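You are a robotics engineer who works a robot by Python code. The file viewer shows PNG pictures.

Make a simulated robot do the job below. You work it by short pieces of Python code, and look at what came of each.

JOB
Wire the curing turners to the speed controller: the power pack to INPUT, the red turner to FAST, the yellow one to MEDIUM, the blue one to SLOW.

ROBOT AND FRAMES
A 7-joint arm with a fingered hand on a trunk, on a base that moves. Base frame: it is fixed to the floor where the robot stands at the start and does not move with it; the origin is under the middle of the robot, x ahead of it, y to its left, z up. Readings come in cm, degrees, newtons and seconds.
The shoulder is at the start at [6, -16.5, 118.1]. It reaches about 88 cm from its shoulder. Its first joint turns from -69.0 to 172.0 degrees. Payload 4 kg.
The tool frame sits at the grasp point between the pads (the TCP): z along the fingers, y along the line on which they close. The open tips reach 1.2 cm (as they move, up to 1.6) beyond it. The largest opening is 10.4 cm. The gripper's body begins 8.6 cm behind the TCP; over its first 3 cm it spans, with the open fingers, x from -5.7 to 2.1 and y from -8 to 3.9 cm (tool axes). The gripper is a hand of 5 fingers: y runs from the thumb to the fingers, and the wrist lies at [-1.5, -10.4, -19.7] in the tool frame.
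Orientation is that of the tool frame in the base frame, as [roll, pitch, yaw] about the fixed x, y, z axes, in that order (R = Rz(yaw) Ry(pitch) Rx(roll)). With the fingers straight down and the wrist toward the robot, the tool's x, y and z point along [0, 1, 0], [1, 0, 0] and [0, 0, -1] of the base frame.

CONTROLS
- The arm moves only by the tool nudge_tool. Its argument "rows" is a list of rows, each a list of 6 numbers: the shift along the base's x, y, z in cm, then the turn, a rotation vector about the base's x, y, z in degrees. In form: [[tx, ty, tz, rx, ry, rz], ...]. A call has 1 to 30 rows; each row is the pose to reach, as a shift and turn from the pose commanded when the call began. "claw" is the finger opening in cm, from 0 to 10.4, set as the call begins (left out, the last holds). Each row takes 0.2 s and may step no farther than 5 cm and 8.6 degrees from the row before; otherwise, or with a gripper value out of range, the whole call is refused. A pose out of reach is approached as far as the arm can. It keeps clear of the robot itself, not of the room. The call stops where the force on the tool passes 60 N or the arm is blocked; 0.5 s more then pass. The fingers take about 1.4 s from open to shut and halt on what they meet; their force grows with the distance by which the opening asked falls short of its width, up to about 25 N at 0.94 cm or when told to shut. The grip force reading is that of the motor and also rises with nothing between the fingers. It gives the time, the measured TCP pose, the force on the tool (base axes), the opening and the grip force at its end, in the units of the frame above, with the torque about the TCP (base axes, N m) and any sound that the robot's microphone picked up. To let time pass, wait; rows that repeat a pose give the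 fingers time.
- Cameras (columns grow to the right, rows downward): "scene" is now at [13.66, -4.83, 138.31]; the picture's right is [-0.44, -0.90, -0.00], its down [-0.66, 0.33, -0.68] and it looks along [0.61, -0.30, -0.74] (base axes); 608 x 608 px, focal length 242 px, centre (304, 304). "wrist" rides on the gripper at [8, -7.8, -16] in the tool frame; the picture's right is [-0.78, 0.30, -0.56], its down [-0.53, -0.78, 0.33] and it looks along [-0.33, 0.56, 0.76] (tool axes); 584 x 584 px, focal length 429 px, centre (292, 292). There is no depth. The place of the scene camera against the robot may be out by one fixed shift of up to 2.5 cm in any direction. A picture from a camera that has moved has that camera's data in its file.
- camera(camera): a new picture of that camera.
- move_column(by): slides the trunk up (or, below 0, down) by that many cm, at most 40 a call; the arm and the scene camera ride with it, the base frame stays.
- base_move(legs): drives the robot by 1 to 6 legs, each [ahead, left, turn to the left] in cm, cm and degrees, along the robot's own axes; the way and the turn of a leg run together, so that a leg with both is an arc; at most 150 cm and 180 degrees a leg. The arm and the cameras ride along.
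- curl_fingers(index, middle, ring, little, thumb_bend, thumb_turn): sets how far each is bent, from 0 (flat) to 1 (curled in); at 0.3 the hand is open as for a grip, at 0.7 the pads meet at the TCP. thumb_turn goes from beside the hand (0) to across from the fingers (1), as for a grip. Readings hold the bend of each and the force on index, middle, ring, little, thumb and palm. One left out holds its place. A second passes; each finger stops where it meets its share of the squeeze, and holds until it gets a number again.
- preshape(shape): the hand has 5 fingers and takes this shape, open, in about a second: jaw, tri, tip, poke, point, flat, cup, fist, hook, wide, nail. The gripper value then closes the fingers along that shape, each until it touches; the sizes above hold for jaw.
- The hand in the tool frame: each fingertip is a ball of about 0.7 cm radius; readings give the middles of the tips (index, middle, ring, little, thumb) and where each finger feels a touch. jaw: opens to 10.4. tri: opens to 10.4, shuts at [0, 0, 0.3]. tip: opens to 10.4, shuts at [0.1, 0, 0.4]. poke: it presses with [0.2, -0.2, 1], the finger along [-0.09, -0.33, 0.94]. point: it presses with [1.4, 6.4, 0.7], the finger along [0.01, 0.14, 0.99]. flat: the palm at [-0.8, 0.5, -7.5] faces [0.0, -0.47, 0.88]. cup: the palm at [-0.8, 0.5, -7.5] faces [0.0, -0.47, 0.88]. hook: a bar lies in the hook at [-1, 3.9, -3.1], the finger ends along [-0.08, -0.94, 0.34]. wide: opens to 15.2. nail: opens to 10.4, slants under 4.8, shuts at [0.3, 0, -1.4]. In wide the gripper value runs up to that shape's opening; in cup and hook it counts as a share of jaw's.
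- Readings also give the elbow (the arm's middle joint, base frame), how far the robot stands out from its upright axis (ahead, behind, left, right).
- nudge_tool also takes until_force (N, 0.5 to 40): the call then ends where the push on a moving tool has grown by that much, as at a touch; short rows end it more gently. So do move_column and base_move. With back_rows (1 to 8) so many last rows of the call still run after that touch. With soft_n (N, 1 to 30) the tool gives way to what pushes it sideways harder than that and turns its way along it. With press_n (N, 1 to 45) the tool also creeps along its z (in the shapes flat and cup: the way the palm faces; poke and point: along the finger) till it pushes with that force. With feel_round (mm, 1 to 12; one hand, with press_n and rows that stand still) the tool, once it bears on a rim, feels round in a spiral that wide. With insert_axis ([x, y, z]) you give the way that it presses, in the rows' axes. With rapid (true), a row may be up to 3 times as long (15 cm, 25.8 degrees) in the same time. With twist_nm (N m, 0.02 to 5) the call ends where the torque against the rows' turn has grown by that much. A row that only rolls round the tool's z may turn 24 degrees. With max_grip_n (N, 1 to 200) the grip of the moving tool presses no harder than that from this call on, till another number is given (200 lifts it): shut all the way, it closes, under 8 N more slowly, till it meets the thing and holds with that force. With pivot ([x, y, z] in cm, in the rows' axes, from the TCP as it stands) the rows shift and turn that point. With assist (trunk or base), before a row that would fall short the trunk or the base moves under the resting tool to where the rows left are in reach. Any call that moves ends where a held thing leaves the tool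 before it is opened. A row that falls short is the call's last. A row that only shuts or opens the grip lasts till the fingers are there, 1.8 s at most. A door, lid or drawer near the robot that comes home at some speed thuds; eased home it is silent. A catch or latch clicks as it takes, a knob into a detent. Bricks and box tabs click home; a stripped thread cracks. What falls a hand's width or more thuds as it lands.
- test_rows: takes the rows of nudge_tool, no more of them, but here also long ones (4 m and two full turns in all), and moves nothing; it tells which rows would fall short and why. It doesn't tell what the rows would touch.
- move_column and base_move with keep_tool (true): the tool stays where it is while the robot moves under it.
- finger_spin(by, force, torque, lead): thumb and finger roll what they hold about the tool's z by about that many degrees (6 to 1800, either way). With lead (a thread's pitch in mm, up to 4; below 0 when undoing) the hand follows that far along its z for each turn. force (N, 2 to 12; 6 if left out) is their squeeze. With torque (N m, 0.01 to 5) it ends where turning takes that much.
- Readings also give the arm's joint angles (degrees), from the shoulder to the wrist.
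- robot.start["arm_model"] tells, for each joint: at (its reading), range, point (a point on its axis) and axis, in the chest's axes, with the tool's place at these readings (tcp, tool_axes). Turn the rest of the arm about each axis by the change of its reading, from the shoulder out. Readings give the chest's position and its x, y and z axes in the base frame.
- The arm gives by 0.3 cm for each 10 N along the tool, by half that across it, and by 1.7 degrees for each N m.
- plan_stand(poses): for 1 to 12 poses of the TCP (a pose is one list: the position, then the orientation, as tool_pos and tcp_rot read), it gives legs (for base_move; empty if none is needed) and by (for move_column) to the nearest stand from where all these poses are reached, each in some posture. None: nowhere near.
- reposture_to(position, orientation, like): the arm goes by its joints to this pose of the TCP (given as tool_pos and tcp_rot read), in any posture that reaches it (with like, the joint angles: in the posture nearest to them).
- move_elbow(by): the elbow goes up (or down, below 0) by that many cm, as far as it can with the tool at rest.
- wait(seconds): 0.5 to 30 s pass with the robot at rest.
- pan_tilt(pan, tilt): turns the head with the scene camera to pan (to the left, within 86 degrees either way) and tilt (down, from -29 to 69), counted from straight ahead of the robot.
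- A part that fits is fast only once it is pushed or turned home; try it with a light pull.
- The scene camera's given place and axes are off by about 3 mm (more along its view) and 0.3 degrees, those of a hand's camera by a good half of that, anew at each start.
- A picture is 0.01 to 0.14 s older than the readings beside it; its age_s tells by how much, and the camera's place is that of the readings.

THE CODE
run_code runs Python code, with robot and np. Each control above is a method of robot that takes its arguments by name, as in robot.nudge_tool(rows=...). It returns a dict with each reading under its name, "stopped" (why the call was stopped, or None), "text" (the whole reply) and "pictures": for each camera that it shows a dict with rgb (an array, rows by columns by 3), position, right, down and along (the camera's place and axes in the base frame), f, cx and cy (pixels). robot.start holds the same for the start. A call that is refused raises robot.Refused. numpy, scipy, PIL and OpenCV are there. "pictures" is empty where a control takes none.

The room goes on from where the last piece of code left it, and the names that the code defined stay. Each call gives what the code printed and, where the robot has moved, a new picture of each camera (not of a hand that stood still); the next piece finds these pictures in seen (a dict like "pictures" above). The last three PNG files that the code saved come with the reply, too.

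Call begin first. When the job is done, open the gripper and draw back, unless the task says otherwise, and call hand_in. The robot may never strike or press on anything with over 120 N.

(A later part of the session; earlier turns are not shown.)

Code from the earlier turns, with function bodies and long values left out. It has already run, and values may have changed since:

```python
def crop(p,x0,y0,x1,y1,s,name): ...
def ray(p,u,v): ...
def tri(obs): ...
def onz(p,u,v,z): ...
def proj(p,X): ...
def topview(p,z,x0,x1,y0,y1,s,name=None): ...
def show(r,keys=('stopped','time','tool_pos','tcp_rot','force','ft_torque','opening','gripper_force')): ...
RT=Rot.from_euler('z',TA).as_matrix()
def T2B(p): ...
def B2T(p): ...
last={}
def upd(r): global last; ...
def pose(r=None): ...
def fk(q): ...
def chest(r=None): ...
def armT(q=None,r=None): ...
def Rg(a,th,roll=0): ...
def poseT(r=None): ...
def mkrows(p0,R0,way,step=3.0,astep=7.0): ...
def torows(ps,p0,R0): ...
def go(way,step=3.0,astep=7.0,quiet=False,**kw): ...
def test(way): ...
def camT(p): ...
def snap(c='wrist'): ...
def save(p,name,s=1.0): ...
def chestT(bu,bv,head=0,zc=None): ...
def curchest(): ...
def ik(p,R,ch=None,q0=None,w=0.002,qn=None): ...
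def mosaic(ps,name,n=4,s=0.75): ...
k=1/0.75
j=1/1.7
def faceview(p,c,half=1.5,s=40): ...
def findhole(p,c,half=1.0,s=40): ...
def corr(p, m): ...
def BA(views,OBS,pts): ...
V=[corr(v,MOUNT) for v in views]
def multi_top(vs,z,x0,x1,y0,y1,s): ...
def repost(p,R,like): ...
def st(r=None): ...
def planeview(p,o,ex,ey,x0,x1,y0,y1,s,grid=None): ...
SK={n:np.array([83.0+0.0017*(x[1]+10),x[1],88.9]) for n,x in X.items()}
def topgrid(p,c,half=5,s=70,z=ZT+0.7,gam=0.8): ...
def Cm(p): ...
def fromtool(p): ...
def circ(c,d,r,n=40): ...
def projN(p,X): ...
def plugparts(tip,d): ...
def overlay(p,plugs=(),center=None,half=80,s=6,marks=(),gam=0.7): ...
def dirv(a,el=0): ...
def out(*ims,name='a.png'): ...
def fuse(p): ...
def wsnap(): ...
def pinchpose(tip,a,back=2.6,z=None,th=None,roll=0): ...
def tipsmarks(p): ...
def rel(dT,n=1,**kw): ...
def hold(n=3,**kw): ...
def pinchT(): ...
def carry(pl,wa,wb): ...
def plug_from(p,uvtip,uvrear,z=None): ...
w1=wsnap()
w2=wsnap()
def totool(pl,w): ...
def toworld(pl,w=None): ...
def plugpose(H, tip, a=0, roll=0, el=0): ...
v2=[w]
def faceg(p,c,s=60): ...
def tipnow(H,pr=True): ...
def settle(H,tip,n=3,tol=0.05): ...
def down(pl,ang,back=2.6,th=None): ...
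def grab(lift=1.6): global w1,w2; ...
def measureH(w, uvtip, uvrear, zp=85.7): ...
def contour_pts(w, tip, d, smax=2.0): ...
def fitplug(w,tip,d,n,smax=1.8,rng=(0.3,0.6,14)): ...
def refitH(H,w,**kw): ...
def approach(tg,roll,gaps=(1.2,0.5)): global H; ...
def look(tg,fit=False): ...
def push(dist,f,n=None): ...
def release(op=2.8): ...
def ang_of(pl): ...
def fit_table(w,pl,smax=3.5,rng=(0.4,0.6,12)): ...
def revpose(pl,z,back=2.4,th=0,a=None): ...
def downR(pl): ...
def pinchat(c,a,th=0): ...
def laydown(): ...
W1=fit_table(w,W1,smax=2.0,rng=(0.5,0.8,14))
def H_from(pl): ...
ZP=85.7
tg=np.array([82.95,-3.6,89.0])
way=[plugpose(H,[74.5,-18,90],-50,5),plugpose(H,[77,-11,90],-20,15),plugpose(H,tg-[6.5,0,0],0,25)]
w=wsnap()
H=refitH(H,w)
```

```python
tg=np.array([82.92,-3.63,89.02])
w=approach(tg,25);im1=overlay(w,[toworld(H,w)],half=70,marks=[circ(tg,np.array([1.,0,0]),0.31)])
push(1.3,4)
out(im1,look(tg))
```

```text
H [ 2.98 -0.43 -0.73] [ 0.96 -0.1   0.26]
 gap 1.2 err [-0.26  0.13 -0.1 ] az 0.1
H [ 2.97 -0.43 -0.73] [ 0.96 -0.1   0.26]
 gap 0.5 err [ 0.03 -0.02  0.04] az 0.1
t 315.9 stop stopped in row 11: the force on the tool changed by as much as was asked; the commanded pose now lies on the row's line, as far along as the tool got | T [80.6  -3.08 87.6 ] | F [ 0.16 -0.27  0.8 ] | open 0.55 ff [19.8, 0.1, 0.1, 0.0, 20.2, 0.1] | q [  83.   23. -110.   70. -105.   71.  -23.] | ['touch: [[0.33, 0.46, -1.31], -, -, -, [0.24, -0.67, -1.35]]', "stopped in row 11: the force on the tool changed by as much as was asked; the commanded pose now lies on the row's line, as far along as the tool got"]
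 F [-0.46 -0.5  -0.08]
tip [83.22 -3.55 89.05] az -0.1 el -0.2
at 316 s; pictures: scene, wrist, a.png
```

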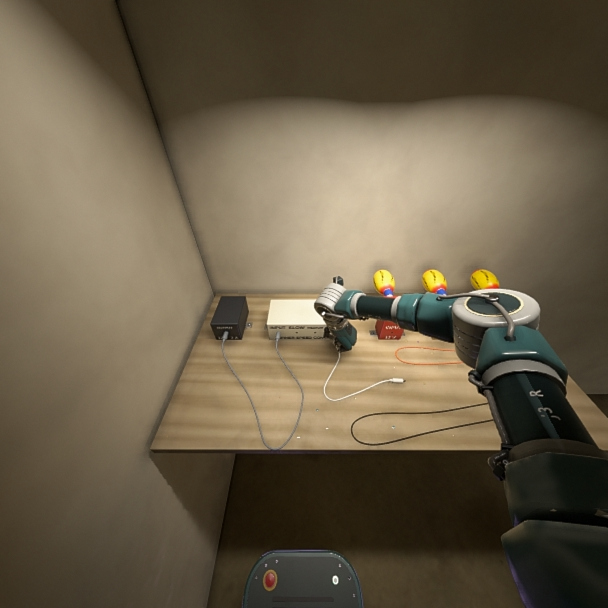

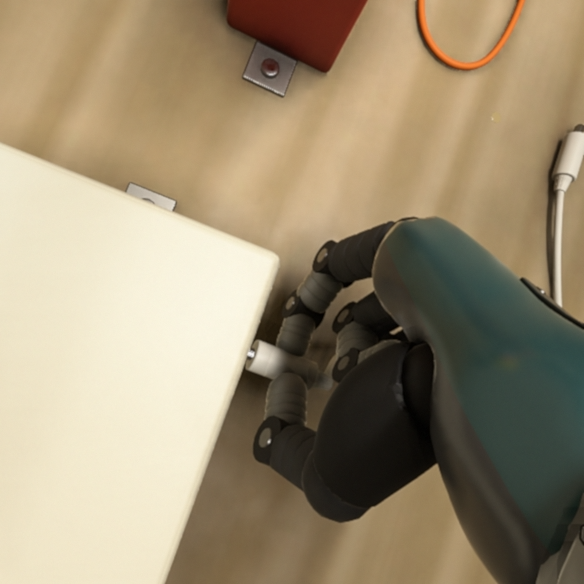

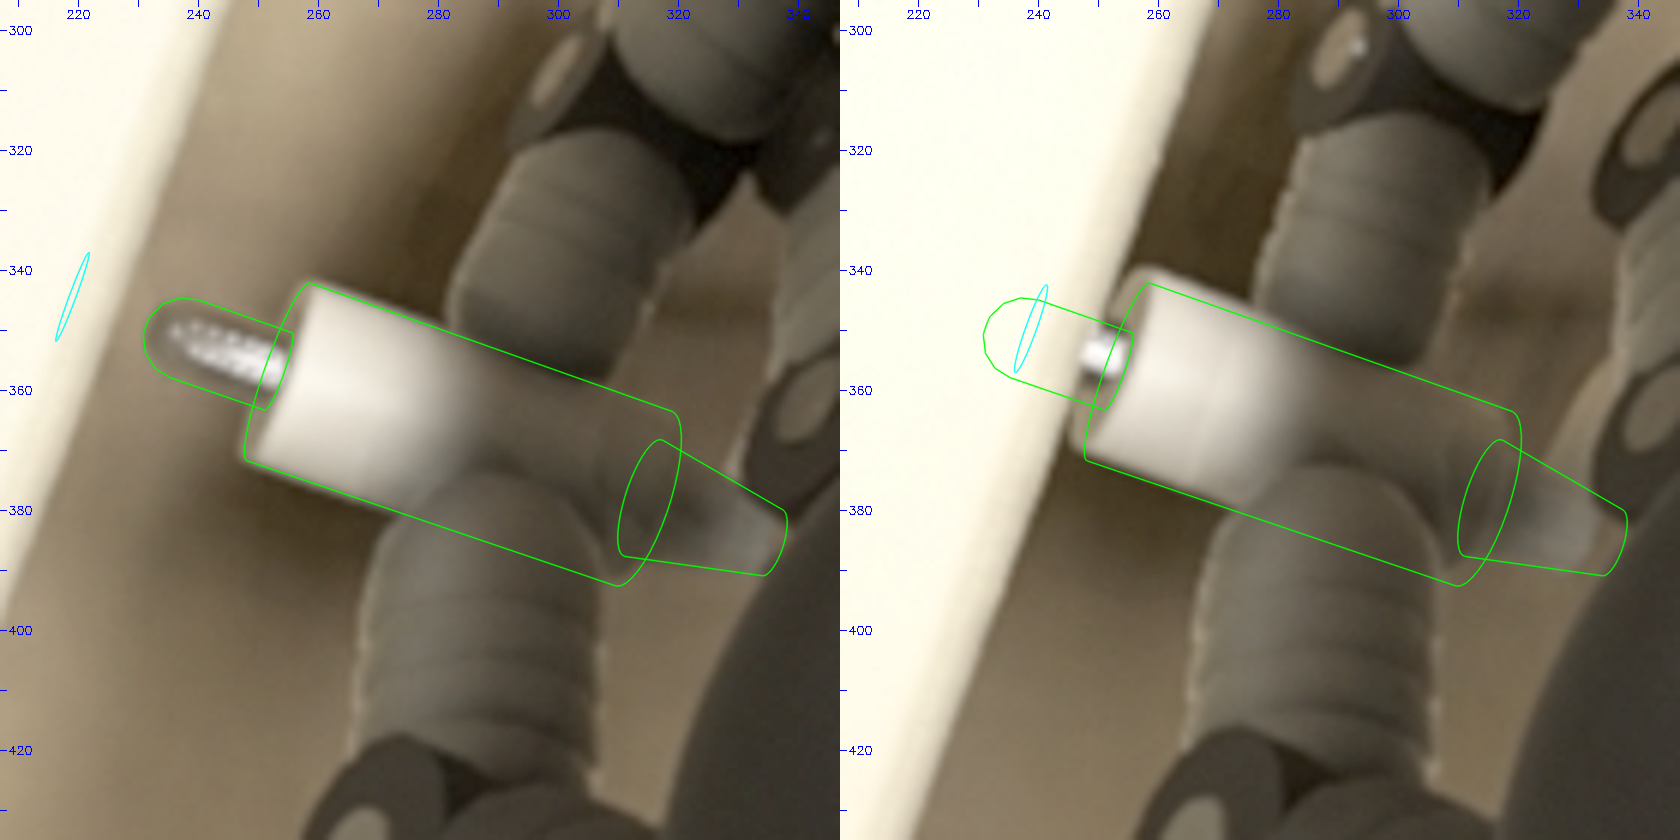

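```python
def home():
    s=push(1.2,9);tipnow(H)
    if not s: s=push(1.1,13);tipnow(H)
    return s
def after(dv=-1):
    release();rel([-7,dv,3],4);st()
    w=wsnap();v2.append(w)
    out(overlay(w,[(tg+[0.97,0,0],np.array([1.,0,0]))],half=70));return w
rel([0,-0.06,0],1)
if home(): w=after()
else: out(look(tg))
```

```text
t 319.5 stop stopped in row 9: the force on the tool changed by as much as was asked; the commanded pose now lies on the row's line, as far along as the tool got | T [80.74 -3.18 87.57] | F [-3.32  0.2   0.8 ] | open 0.55 ff [24.3, 0.0, 0.0, 0.0, 24.6, 0.0] | q [  82.   23. -110.   69. -105.   71.  -24.] | ['touch: [[0.31, 0.53, -1.3], -, -, -, [0.32, -0.73, -1.43]]', "stopped in row 9: the force on the tool changed by as much as was asked; the commanded pose now lies on the row's line, as far along as the tool got"]
 F [-3.32  0.73  0.73]
tip [83.51 -3.51 89.02] az 0.1 el -0.1
t 322.4 stop stopped in row 9: the force on the tool changed by as much as was asked; the commanded pose now lies on the row's line, as far along as the tool got | T [80.91 -3.09 87.45] | F [-5.94 -1.39  0.8 ] | open 0.53 ff [25.7, 0.0, 0.0, 0.0, 26.3, 0.0] | q [  82.   22. -110.   68. -104.   71.  -25.] | ['touch: [[0.32, 0.53, -1.34], -, -, -, [0.18, -0.71, -1.4]]', "stopped in row 9: the force on the tool changed by as much as was asked; the commanded pose now lies on the row's line, as far along as the tool got"]
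 F [-6.86 -0.22  0.92]
tip [83.65 -3.5  88.91] az 0.0 el -0.4
tip [83.65 -3.5  88.91] az 0.0 el -0.4
at 323 s; pictures: scene, wrist, a.png
```

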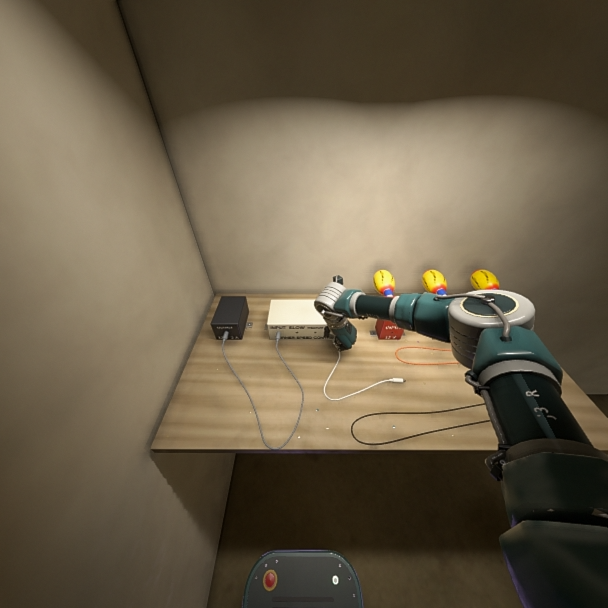

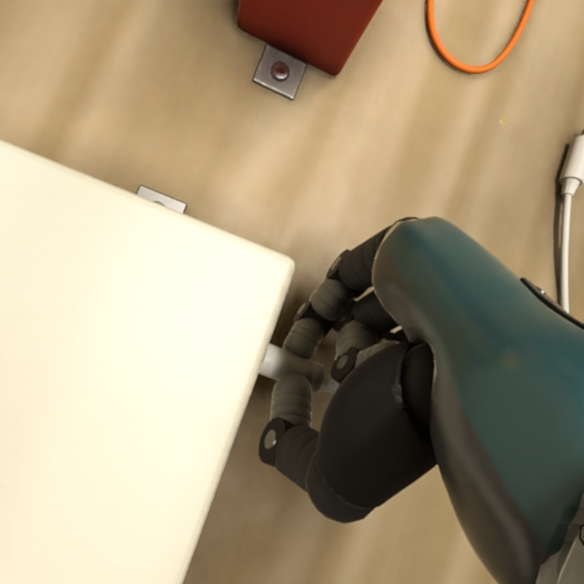

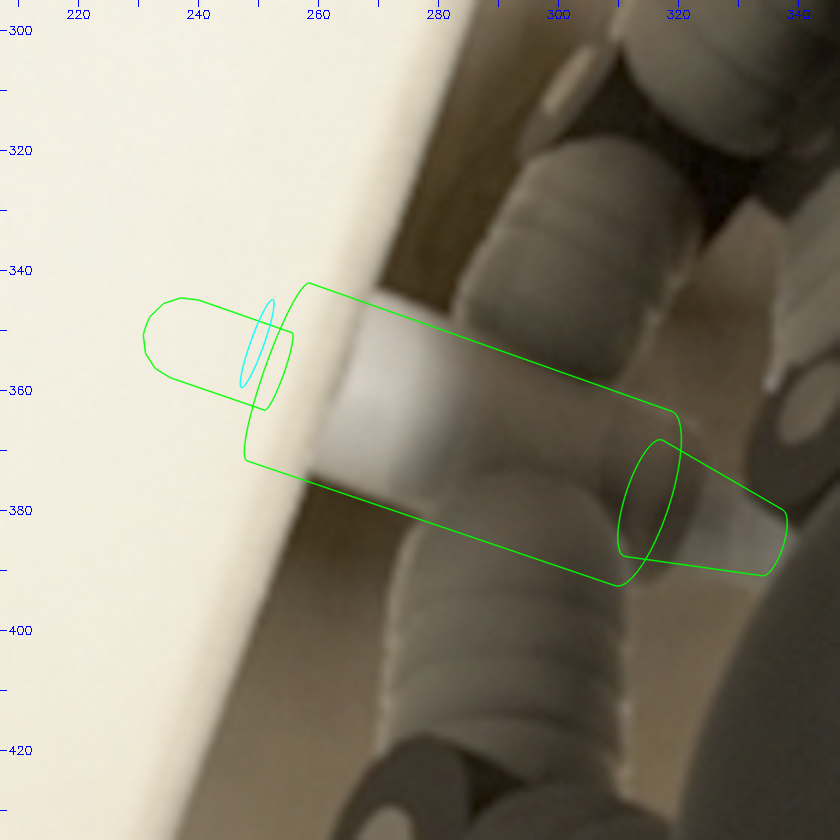

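```python
print(last['ft_torque'])
rel([-0.3,0,0],2);upd(robot.wait(seconds=0.5));st()
rel([0,-0.1,0.18],2);upd(robot.wait(seconds=0.5));st();tipnow(H)
s=push(1.3,15);print(last['ft_torque'])
out(look(tg))
```

```text
[0.01, -0.11, -0.01]
t 324.3 stop None | T [80.63 -3.15 87.57] | F [-2.91 -0.17  0.68] | open 0.56 ff [18.8, 0.0, 0.0, 0.1, 18.9, 0.0] | q [  82.   23. -110.   69. -105.   71.  -24.] | ['touch: [[0.27, 0.32, -1.26], -, -, -, [0.35, -0.8, -1.39]]']
t 325.7 stop None | T [80.71 -3.03 87.74] | F [-3.26  1.04 -0.83] | open 0.53 ff [23.3, 0.1, 0.0, 0.0, 23.7, 0.0] | q [  83.   23. -110.   69. -105.   72.  -24.] | ['touch: [[0.3, 0.39, -1.28], -, -, -, [0.3, -0.78, -1.37]]']
tip [83.55 -3.47 89.15] az 0.1 el -0.4
t 328.7 stop None | T [81.46 -3.21 87.56] | F [-14.68   1.64   1.6 ] | open 0.56 ff [24.2, 0.1, 0.0, 0.1, 25.2, 0.1] | q [  82.   21. -110.   66. -104.   71.  -26.] | ['touch: [[0.25, 0.37, -1.19], -, -, -, [0.17, -0.71, -1.27]]', 'heard: snap']
 F [-15.48   0.51   1.02]
[-0.06, -0.18, -0.08]
tip [84.27 -3.55 89.06] az 0.1 el -0.6
at 329 s; pictures: scene, wrist, a.png
```

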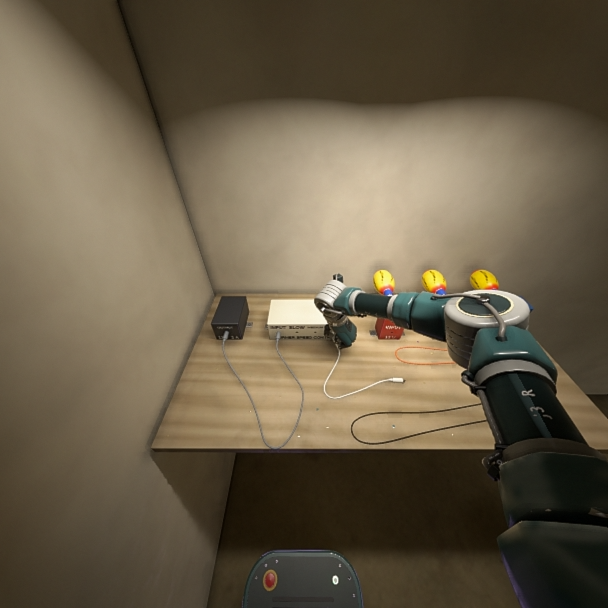

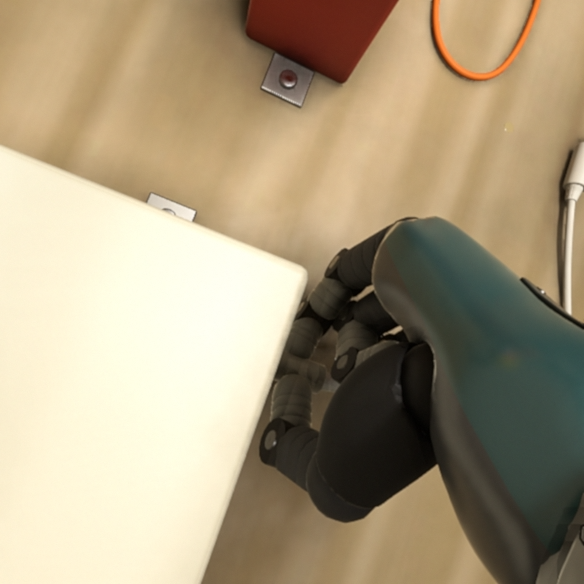

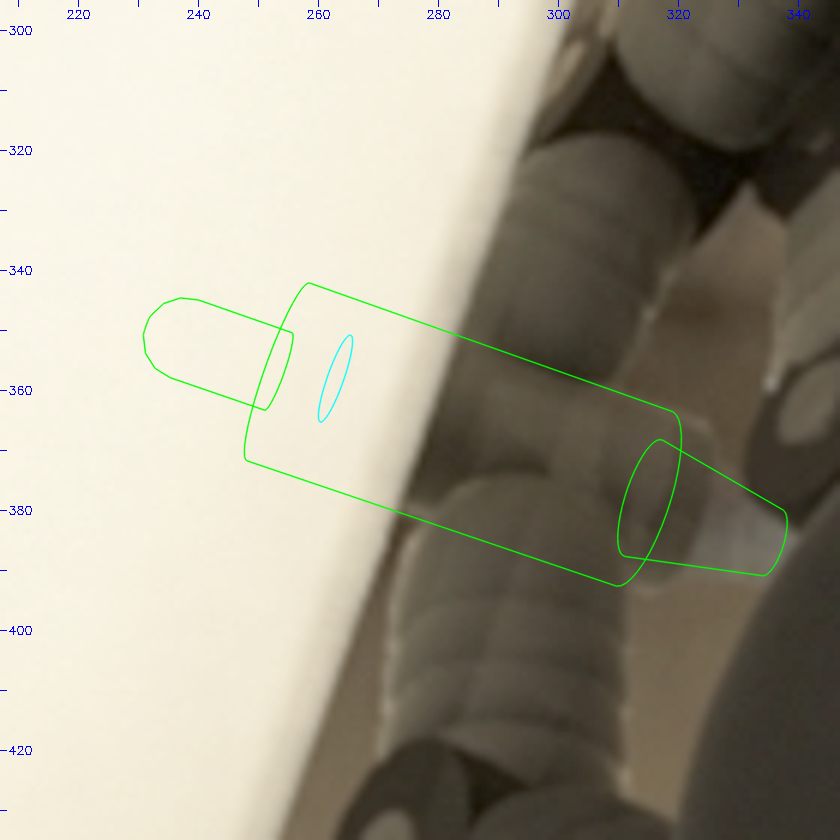

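```python
w=after(-2)
w=wsnap()
out(topgrid(w,[68,-18],half=8,s=50,z=85.6),name='b.png')
```

```text
t 336.3 stop None | T [81.14 -3.1  87.81] | F [ 3.58  2.72 -1.18] | open 0.49 ff [23.6, 0.0, 0.0, 0.0, 25.5, 0.0] | q [  83.   23. -110.   69. -104.   72.  -25.] | ['touch: [[0.4, 0.39, -1.2], -, -, -, [0.49, -0.78, -1.33]]']
tip [83.94 -3.53 89.24] az 0.2 el -0.4
t 338.5 stop None | T [81.15 -3.13 87.77] | F [0.56 0.55 0.27] | open 2.87 ff [0.0, 0.1, 0.1, 0.0, 0.0, 0.0] | q [  82.   22. -110.   68. -104.   72.  -25.] | []
t 340.5 stop None | T [79.92 -4.47 90.94] | F [-0.06 -0.22 -0.2 ] | open 2.87 ff [0.0, 0.0, 0.0, 0.0, 0.0, 0.1] | q [  86.   27. -109.   75. -104.   74.  -24.] | []
t 342.3 stop None | T [72.93 -6.72 93.85] | F [0.35 0.28 0.  ] | open 2.87 ff [0.0, 0.0, 0.0, 0.0, 0.1, 0.0] | q [  90.   38. -110.   97. -107.   78.  -14.] | []
at 342 s; pictures: scene, wrist, a.png, b.png
```

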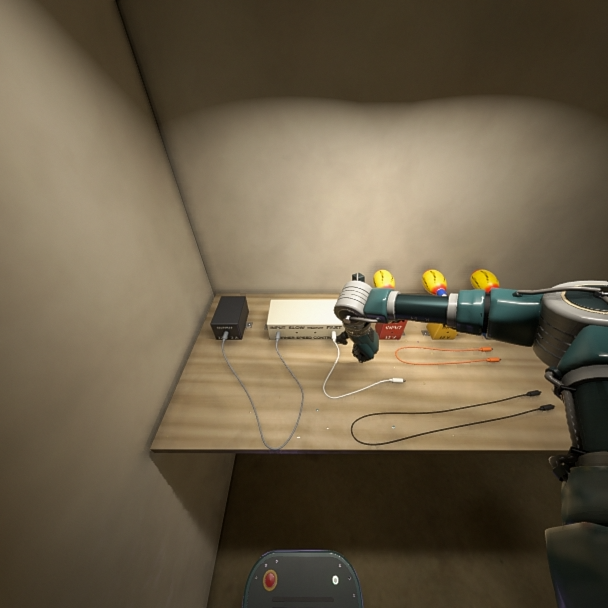

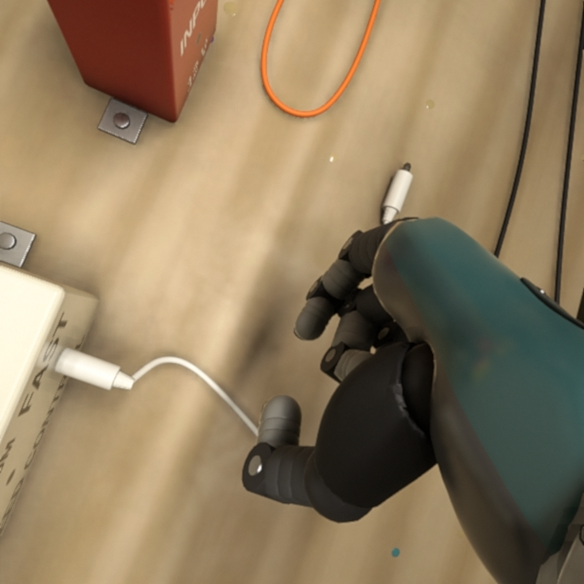

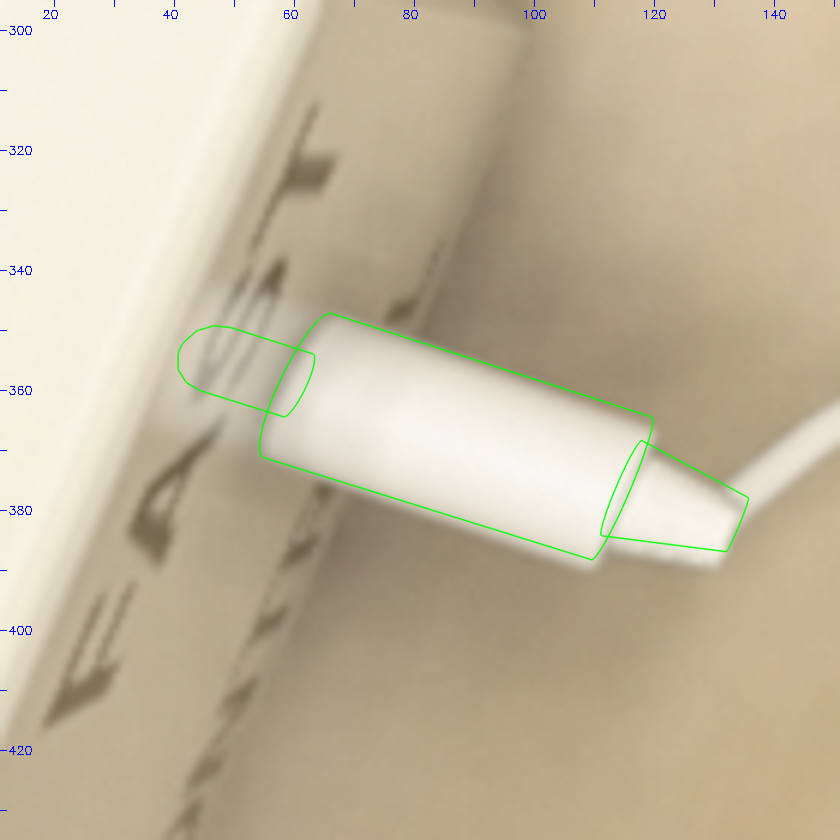

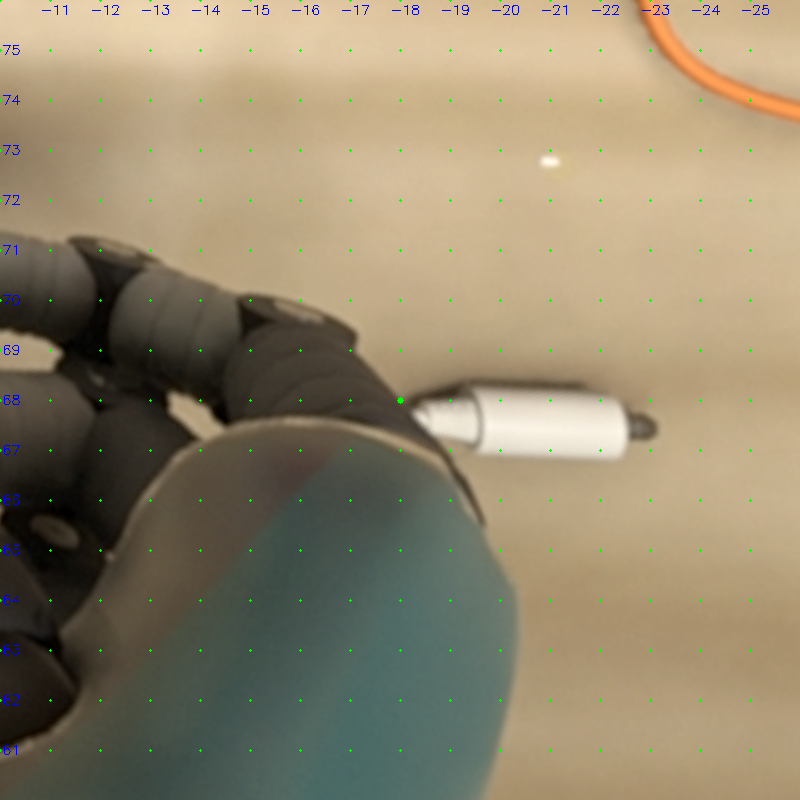

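```python
def onu(p,u_,v_,U):
    o,d=ray(p,u_,v_);return o+d*(U-o[0])/d[0]
print(onu(V[2],463*j,41*j,83),onu(V[2],620*j,194*j,83),onu(V[0],512*j,83*j,83),onu(V[4],222*j,97*j,83),onu(V[5],256*j,100*j,83))
print('egg',tri([(V[1],829*j,225*j),(V[13],(732-438)*k,(463-438)*k)]),tri([(V[3],794*j,218*j),(V[15],436,82)]))
BOX=[([83,v-3.7,85],[90,v+3.7,101.6]) for v in(-22.6,-40.6,-58.65)]+[([83,-7,85],[95,18,92.5]),([83,27,85],[95,36,93])]+[([90,v-3.5,95],[101,v+3.5,102.5]) for v in(-22.6,-40.6,-58.65)]
def dbox(p): return min(np.linalg.norm(np.maximum(0,np.maximum(np.array(a)-p,p-np.array(b)))) for a,b in BOX)
def clear(pr,ch=None,q0=None):
    p,R=pr;q,e,m_,pts=ik(p,R,ch,q0)
    fa=min(dbox(pts[3]+(pts[5]-pts[3])*t) for t in np.linspace(0,0.85,12))-4.2
    print('q',q.round(),'err',round(e,2),'margin',round(m_),'wrist',round(dbox(pts[5])-5.8,1),'fore',round(fa,1),'cam',round(dbox(p+R@np.array([8.3,-8.3,-17]))-2.8,1),'palm',round(min(dbox(p+R@np.array([-1.5,-2-8.4*t,-8-11.7*t])) for t in np.linspace(0,1,6))-4,1))
ZP=85.6
W2=([67.45,-23.15,ZP],dirv(-92))
clear(pinchpose(W2[0],-92,z=85.8));clear(plugpose(H,[84,-22.6,89],0,25));clear(plugpose(H,[84,-22.6,89],0,10))
```

```text
[ 83.   -19.05  99.24] [ 83.   -26.32  99.1 ] [ 83.   -55.06  99.44] [83.   17.65 92.93] [83.   35.74 93.05]
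egg (array([101.01, -58.73,  96.11]), [0.01, 0.01]) (array([ 99.61, -21.74,  96.69]), [0.03, 0.03])
q [  76.   28. -112.   52.  -78.   99.   30.] err 0.0 margin 16 wrist 0.8 fore 5.7 cam 4.6 palm 2.7
q [  74.   43.  -95.   67. -112.   70.  -46.] err 0.0 margin 45 wrist 4.6 fore 10.4 cam 3.4 palm 1.0
q [  78.   37. -104.   68. -121.   76.  -37.] err 0.0 margin 39 wrist 4.5 fore 9.7 cam 2.9 palm 1.0
at 342 s; pictures: none, as the robot has not moved
```

```python
BOX=[([83,v-3.7,85],[90,v+3.7,99.6]) for v in(-22.6,-40.6,-58.65)]+[([83,-7,85],[95,18,93]),([83,27,85],[95,36,93.2])]+[([90,v-3.5,92],[105,v+3.5,100]) for v in(-22.6,-40.6,-58.65)]
way=[pinchat([69,-14,96],-45,15),pinchpose(W2[0],-92,z=94),pinchpose(W2[0],-92,z=89)]
print(test(way).split('\n')[0])
go(way,step=2,astep=6,claw=2.4)
w=wsnap();W2=fit_table(w,W2,smax=2.0,rng=(0.5,0.8,14))
out(overlay(w,[W2],half=70))
```

```text
every row is in reach
t 346.6 stop None | T [ 67.65 -20.46  87.69] | F [-0.99  0.81 -0.3 ] | open 2.29 ff [0.0, 0.0, 0.1, 0.0, 0.1, 0.0] | q [  80.   30. -113.   58.  -76.  101.   33.] | []
plug [ 67.37 -23.13  85.6 ] -92.4
at 347 s; pictures: scene, wrist, a.png
```

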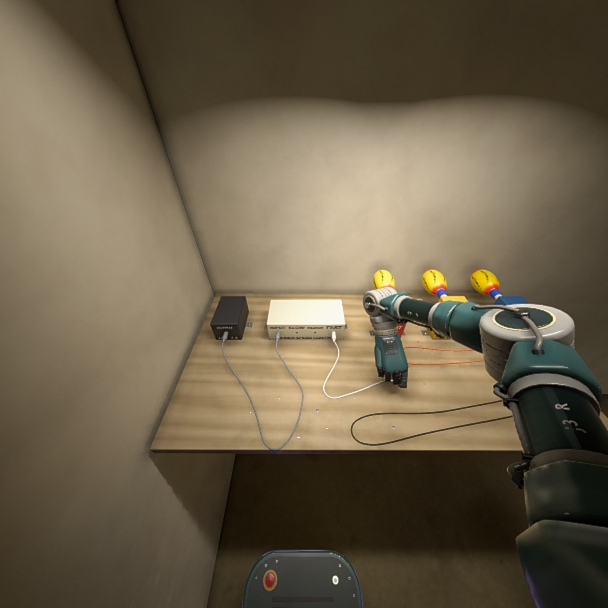

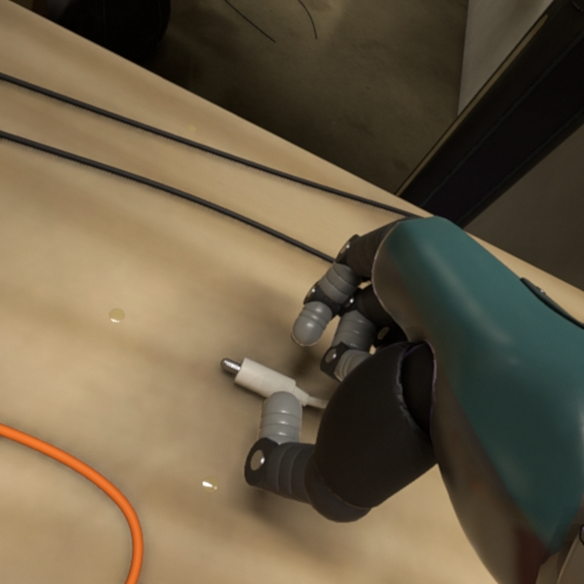

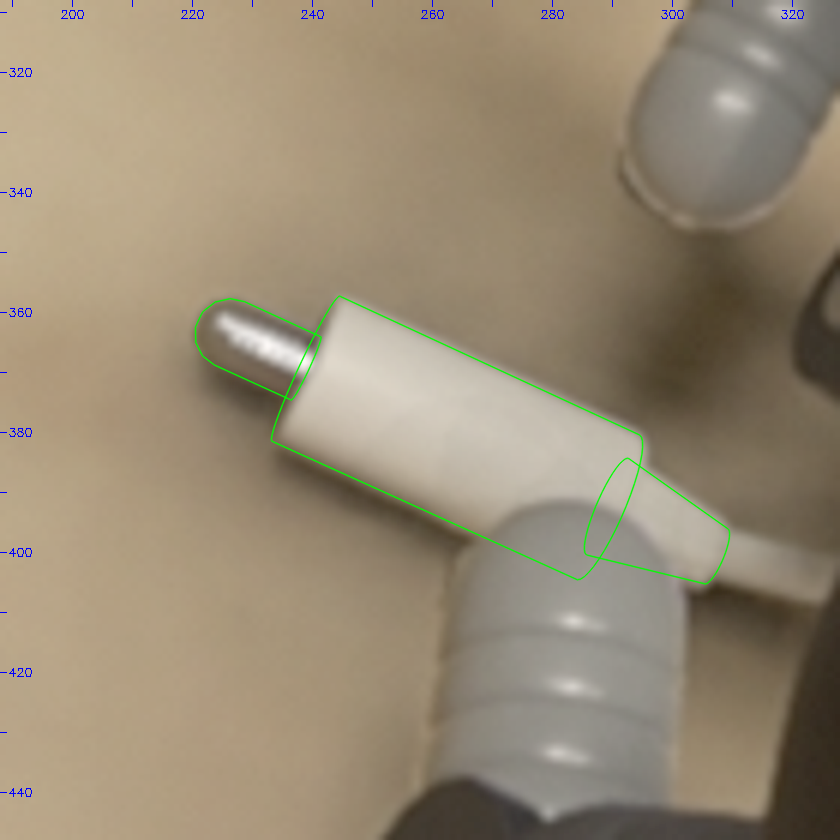

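```python
def pick(pl,back=2.6):
    global H,ZP
    ZP=85.7
    ok=down(pl,ang_of(pl),back=back)
    if ok:
        grab();H=H_from(pl);im1=overlay(w1,[toworld(H,w1)],half=70);H=refitH(H,w2);out(im1,overlay(w2,[toworld(H,w2)],half=70),name='b.png')
        ok=last['finger forces'][0]>5 and last['finger forces'][4]>5
    ZP=85.6
    return ok
def checkhole(name,roll,gaps=(6.5,5.5)):
    global H
    for gap in gaps:
        go(plugpose(H,tg-[gap,0,0],0,roll),step=1,astep=3,quiet=True);hold(2);w=wsnap();v2.append(w);H=refitH(H,w)
        print(name,findhole(w,np.array([tg[0],tg[1],88.9])))
    out(overlay(w,[toworld(H,w)],half=70));return w
tg=np.array([82.92,-22.65,89.07])
if pick(W2):
    way=[plugpose(H,[67.8,-23.3,89],-88,0),plugpose(H,[72,-23.5,89.5],-45,12),plugpose(H,tg-[7,0,0],0,25)]
    print(test(way+[plugpose(H,tg+[1,0,0],0,25)]).split('\n')[0])
    go(way,step=1.2,astep=4)
    w=checkhole('red',25)
```

```text
t 350.4 stop stopped in row 10: the force on the tool changed by as much as was asked; the commanded pose now lies on the row's line, as far along as the tool got | T [ 67.57 -20.76  84.36] | F [ 0.07 -0.8   1.2 ] | open 2.41 ff [0.1, 0.1, 0.0, 0.0, 0.4, 0.0] | q [  77.   28. -113.   53.  -76.   98.   31.] | ["stopped in row 10: the force on the tool changed by as much as was asked; the commanded pose now lies on the row's line, as far along as the tool got"]
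pinch [ 67.53 -20.64  85.78]
t 353.2 stop None | T [ 67.35 -20.6   84.29] | F [ 0.57 -0.03  2.86] | open 0.76 ff [6.5, 0.1, 0.0, 0.0, 6.0, 0.0] | q [  76.   28. -113.   53.  -76.   98.   31.] | ['touch: [[0.19, 0.66, -1.27], -, -, -, [0.26, -0.82, -1.28]]']
t 354.6 stop None | T [ 67.45 -20.67  85.74] | F [ 0.08  0.3  -0.29] | open 0.74 ff [4.0, 0.1, 0.0, 0.1, 3.8, 0.0] | q [  78.   29. -113.   56.  -76.  100.   32.] | ['touch: [[0.42, 0.43, -1.32], -, -, -, [0.27, -0.8, -1.28]]']
t 357.9 stop None | T [ 67.45 -20.67  85.73] | F [ 0.25 -0.07  0.01] | open 0.5 ff [10.0, 0.0, 0.1, 0.1, 9.6, 0.1] | q [  78.   29. -113.   56.  -76.  100.   32.] | ['touch: [[0.45, 0.39, -1.27], -, -, -, [0.29, -0.76, -1.29]]']
plug [ 67.61 -23.16  85.7 ] -90.6
H [ 2.84 -0.44 -0.71] [ 0.96 -0.09  0.26]
every row is in reach
t 364.0 stop None | T [ 73.33 -22.41  87.6 ] | F [-0.06 -0.22  0.4 ] | open 0.51 ff [9.9, 0.0, 0.1, 0.0, 9.7, 0.0] | q [  86.   52. -117.   88. -110.   62.  -31.] | ['touch: [[0.51, 0.39, -1.33], -, -, -, [0.27, -0.78, -1.37]]']
H [ 2.85 -0.37 -0.71] [ 0.96 -0.06  0.26]
red (array([ 82.92, -22.64,  88.56]), array([ 78.87, 292.74]), 0.9404638409614563)
H [ 2.85 -0.37 -0.71] [ 0.96 -0.06  0.26]
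red (array([ 82.92, -22.56,  88.81]), array([105.64, 301.57]), 0.9074156284332275)
at 366 s; pictures: scene, wrist, b.png, a.png
```

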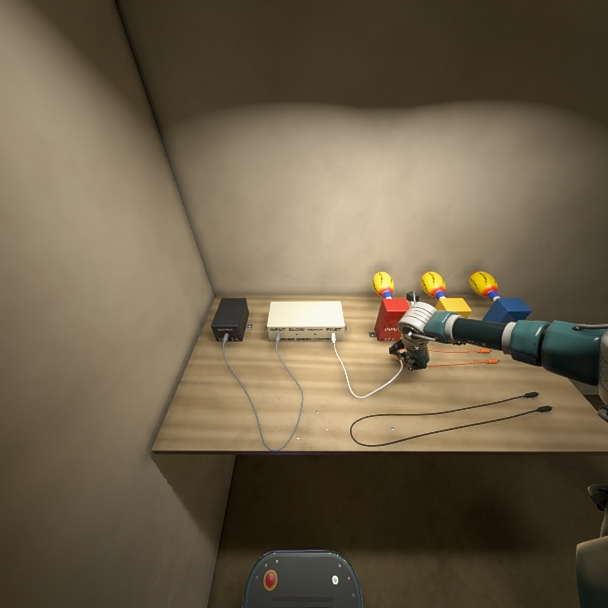

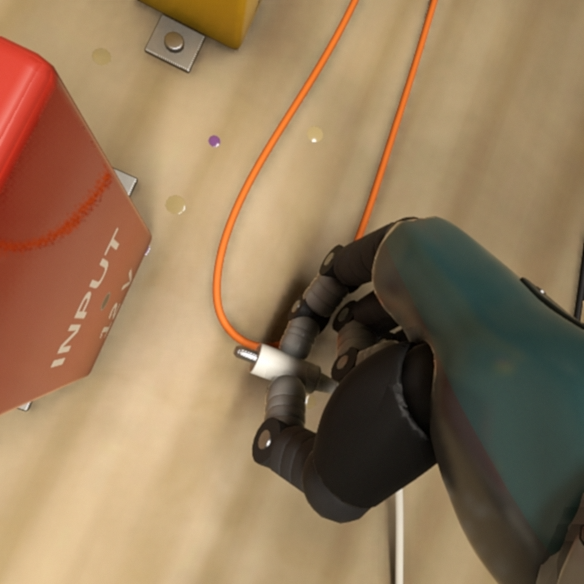

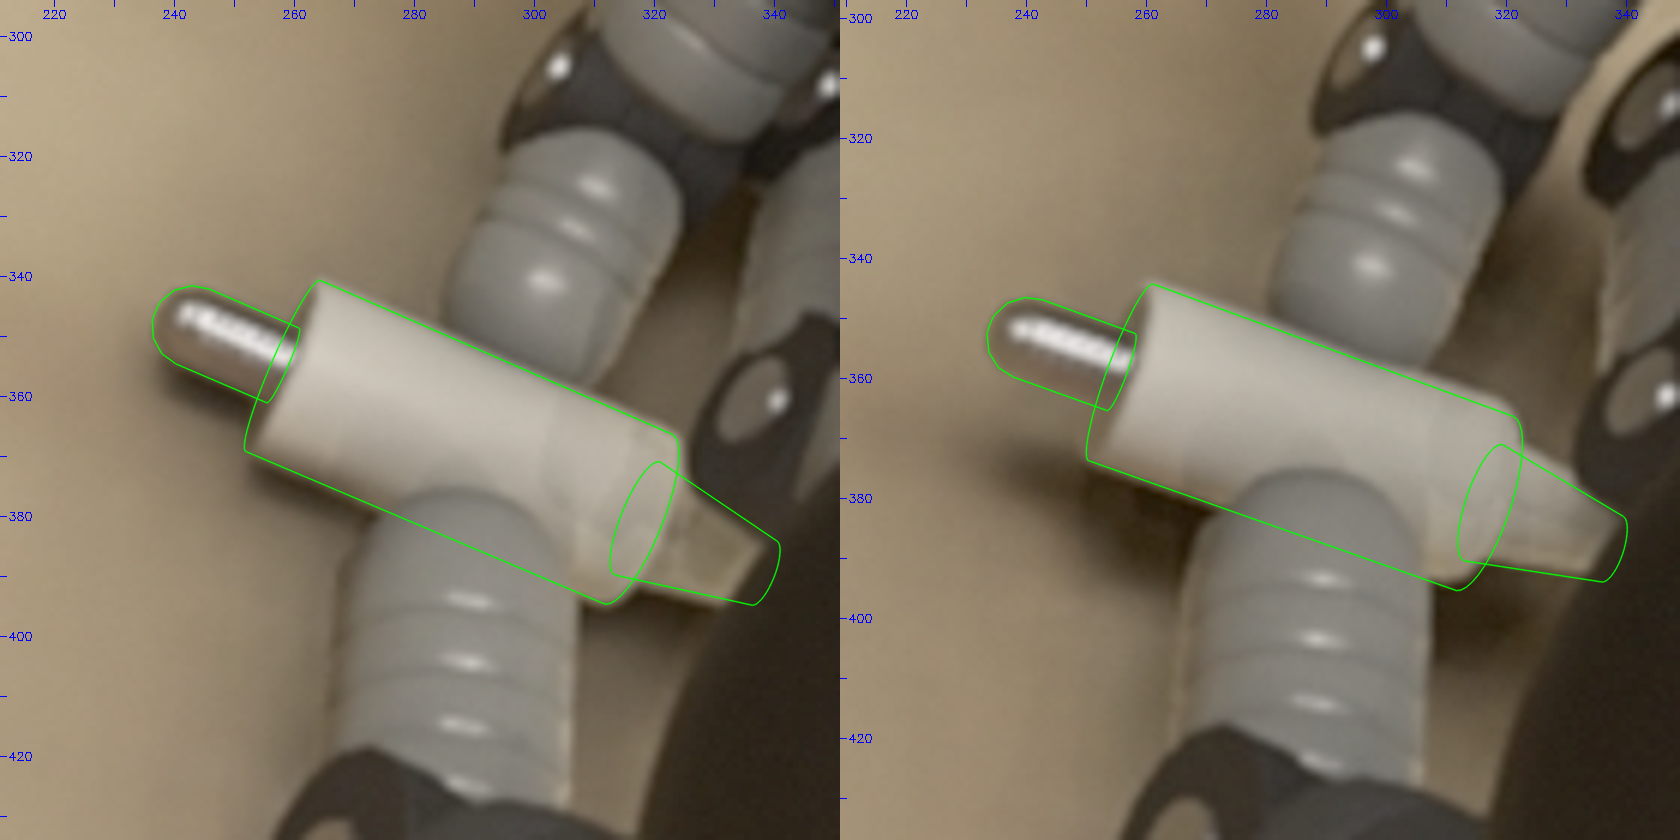

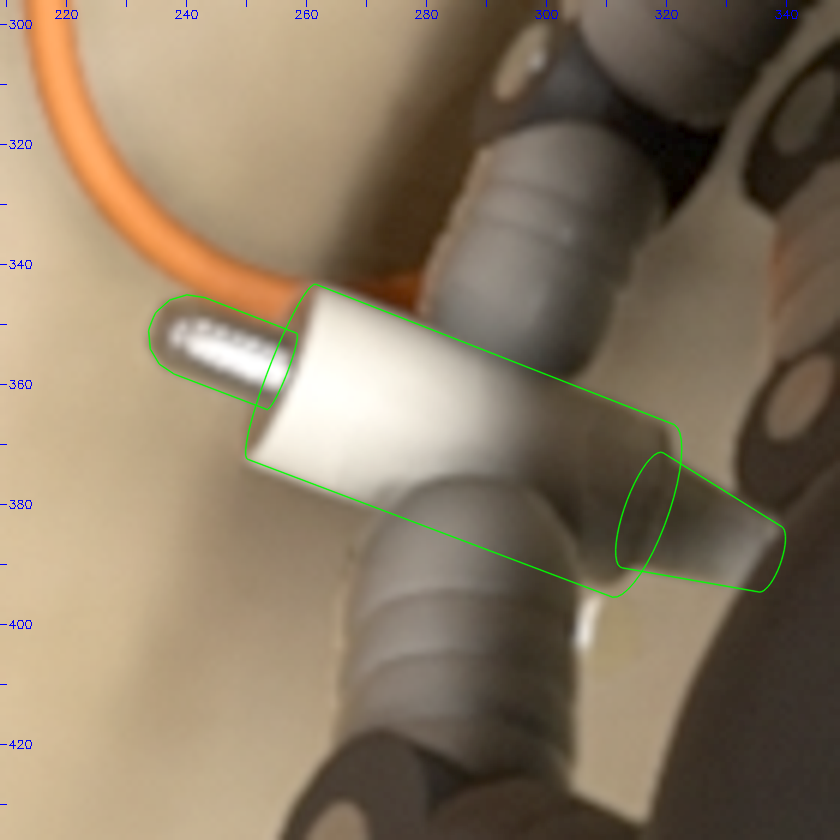

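```python
tg=np.array([82.88,-22.61,89.05])
w=approach(tg,25,gaps=(2.2,1.1));im1=overlay(w,[toworld(H,w)],half=70,marks=[circ(tg,np.array([1.,0,0]),0.31)])
push(1.8,4)
out(im1,look(tg))
```

```text
H [ 2.88 -0.28 -0.7 ] [ 0.97 -0.04  0.26]
 gap 2.2 err [ 0.03 -0.1   0.06] az -1.5
H [ 2.88 -0.28 -0.7 ] [ 0.97 -0.04  0.26]
 gap 1.1 err [ 0.02  0.   -0.12] az 0.1
H [ 2.89 -0.29 -0.7 ] [ 0.97 -0.04  0.26]
 gap 1.1 err [-0.17 -0.04  0.02] az 0.1
t 374.5 stop stopped in row 16: the force on the tool changed by as much as was asked; the commanded pose now lies on the row's line, as far along as the tool got | T [ 80.57 -22.19  87.58] | F [-0.63  1.5   1.1 ] | open 0.52 ff [19.6, 0.0, 0.1, 0.0, 21.1, 0.0] | q [  83.   43. -114.   70. -104.   59.  -43.] | ['touch: [[0.27, 0.4, -1.3], -, -, -, [0.41, -0.75, -1.46]]', "stopped in row 16: the force on the tool changed by as much as was asked; the commanded pose now lies on the row's line, as far along as the tool got"]
 F [-0.45  2.18  1.89]
tip [ 83.2  -22.46  89.02] az 0.3 el 0.1
at 375 s; pictures: scene, wrist, a.png
```

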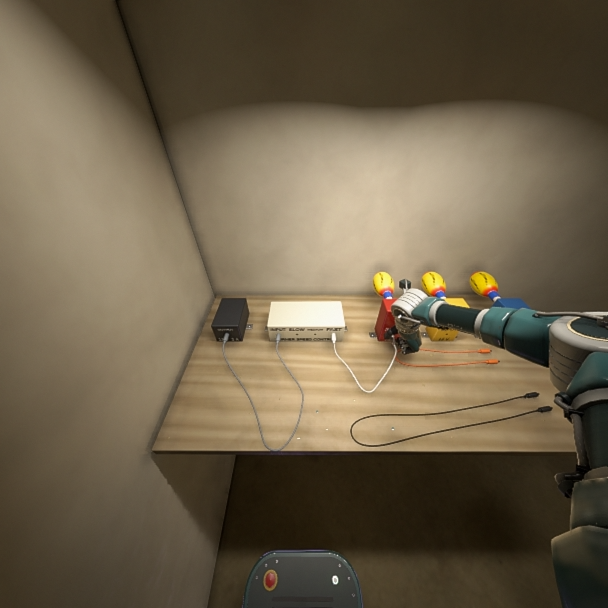

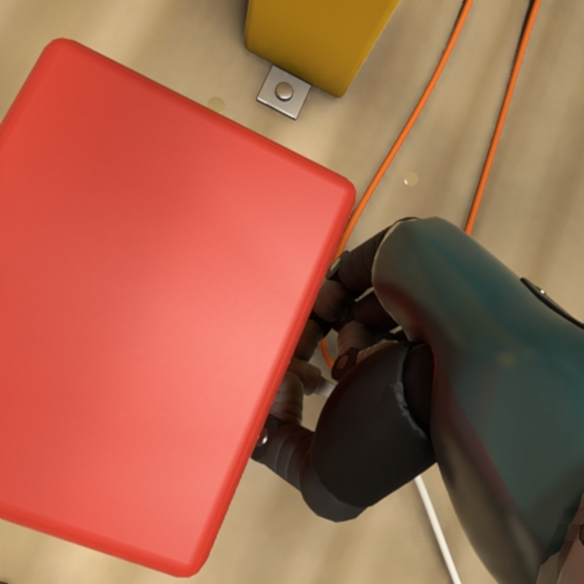

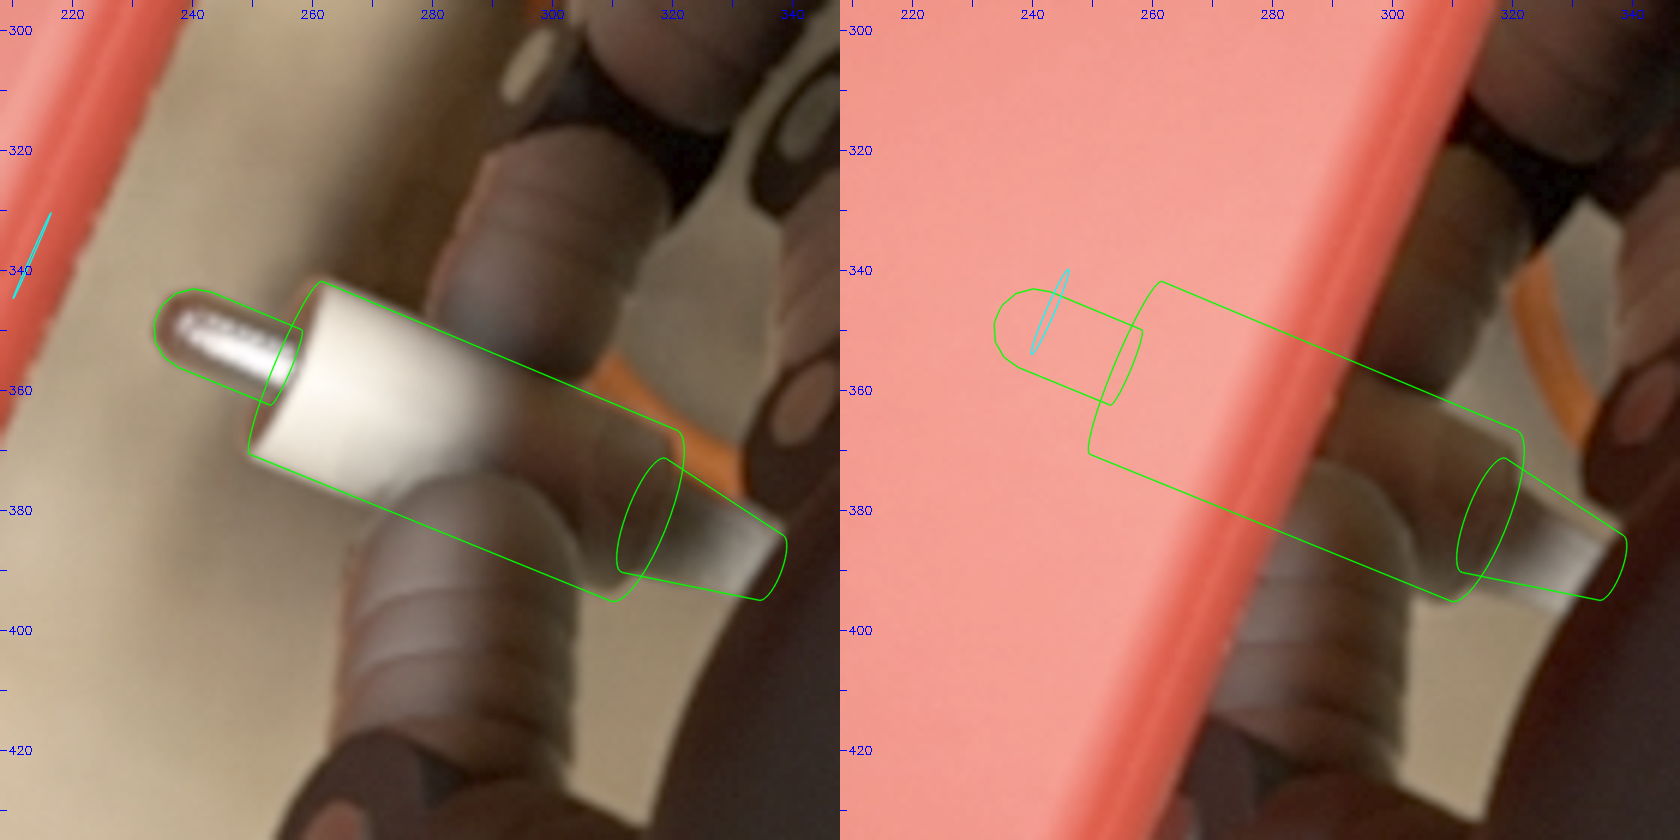

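```python
def turn_about_tip(rv,shift=(0,0,0)):
    tp,tR=poseT();pv=RT@(tR@H[0])
    upd(robot.nudge_tool(rows=[list(map(float,np.r_[RT@np.array(shift)*k/3,RT@np.array(rv)*k/3])) for k in(1,2,3)],pivot=list(map(float,pv)),until_force=6));upd(robot.wait(seconds=0.5));st()
turn_about_tip([0,0,3],[0,0.08,0.1])
s=home()
out(look(tg))
```

```text
t 376.5 stop None | T [ 80.58 -22.29  87.56] | F [-0.49  1.27  0.6 ] | open 0.5 ff [22.4, 0.0, 0.0, 0.0, 22.9, 0.0] | q [  83.   43. -114.   71. -104.   59.  -46.] | ['touch: [[0.32, 0.39, -1.33], -, -, -, [0.5, -0.82, -1.35]]']
t 378.8 stop stopped in row 9: the force on the tool changed by as much as was asked; the commanded pose now lies on the row's line, as far along as the tool got | T [ 80.8  -22.27  87.53] | F [-3.6   0.55  0.7 ] | open 0.5 ff [23.5, 0.0, 0.0, 0.0, 22.7, 0.0] | q [  83.   42. -114.   69. -104.   59.  -47.] | ['touch: [[0.27, 0.5, -1.3], -, -, -, [0.32, -0.72, -1.34]]', "stopped in row 9: the force on the tool changed by as much as was asked; the commanded pose now lies on the row's line, as far along as the tool got"]
 F [-3.64  0.14 -0.2 ]
tip [ 83.5  -22.51  88.97] az 3.1 el -0.0
t 381.8 stop stopped in row 10: the force on the tool changed by as much as was asked; the commanded pose now lies on the row's line, as far along as the tool got | T [ 80.89 -22.43  87.55] | F [-8.97 -0.61  1.8 ] | open 0.51 ff [24.2, 0.0, 0.1, 0.0, 26.5, 0.0] | q [  83.   42. -113.   68. -104.   59.  -48.] | ['touch: [[0.33, 0.55, -1.26], -, -, -, [0.3, -0.76, -1.38]]', "stopped in row 10: the force on the tool changed by as much as was asked; the commanded pose now lies on the row's line, as far along as the tool got"]
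 F [-8.55  0.49  0.24]
tip [ 83.64 -22.55  88.94] az 2.9 el -0.3
tip [ 83.64 -22.55  88.94] az 2.9 el -0.3
at 382 s; pictures: scene, wrist, a.png
```

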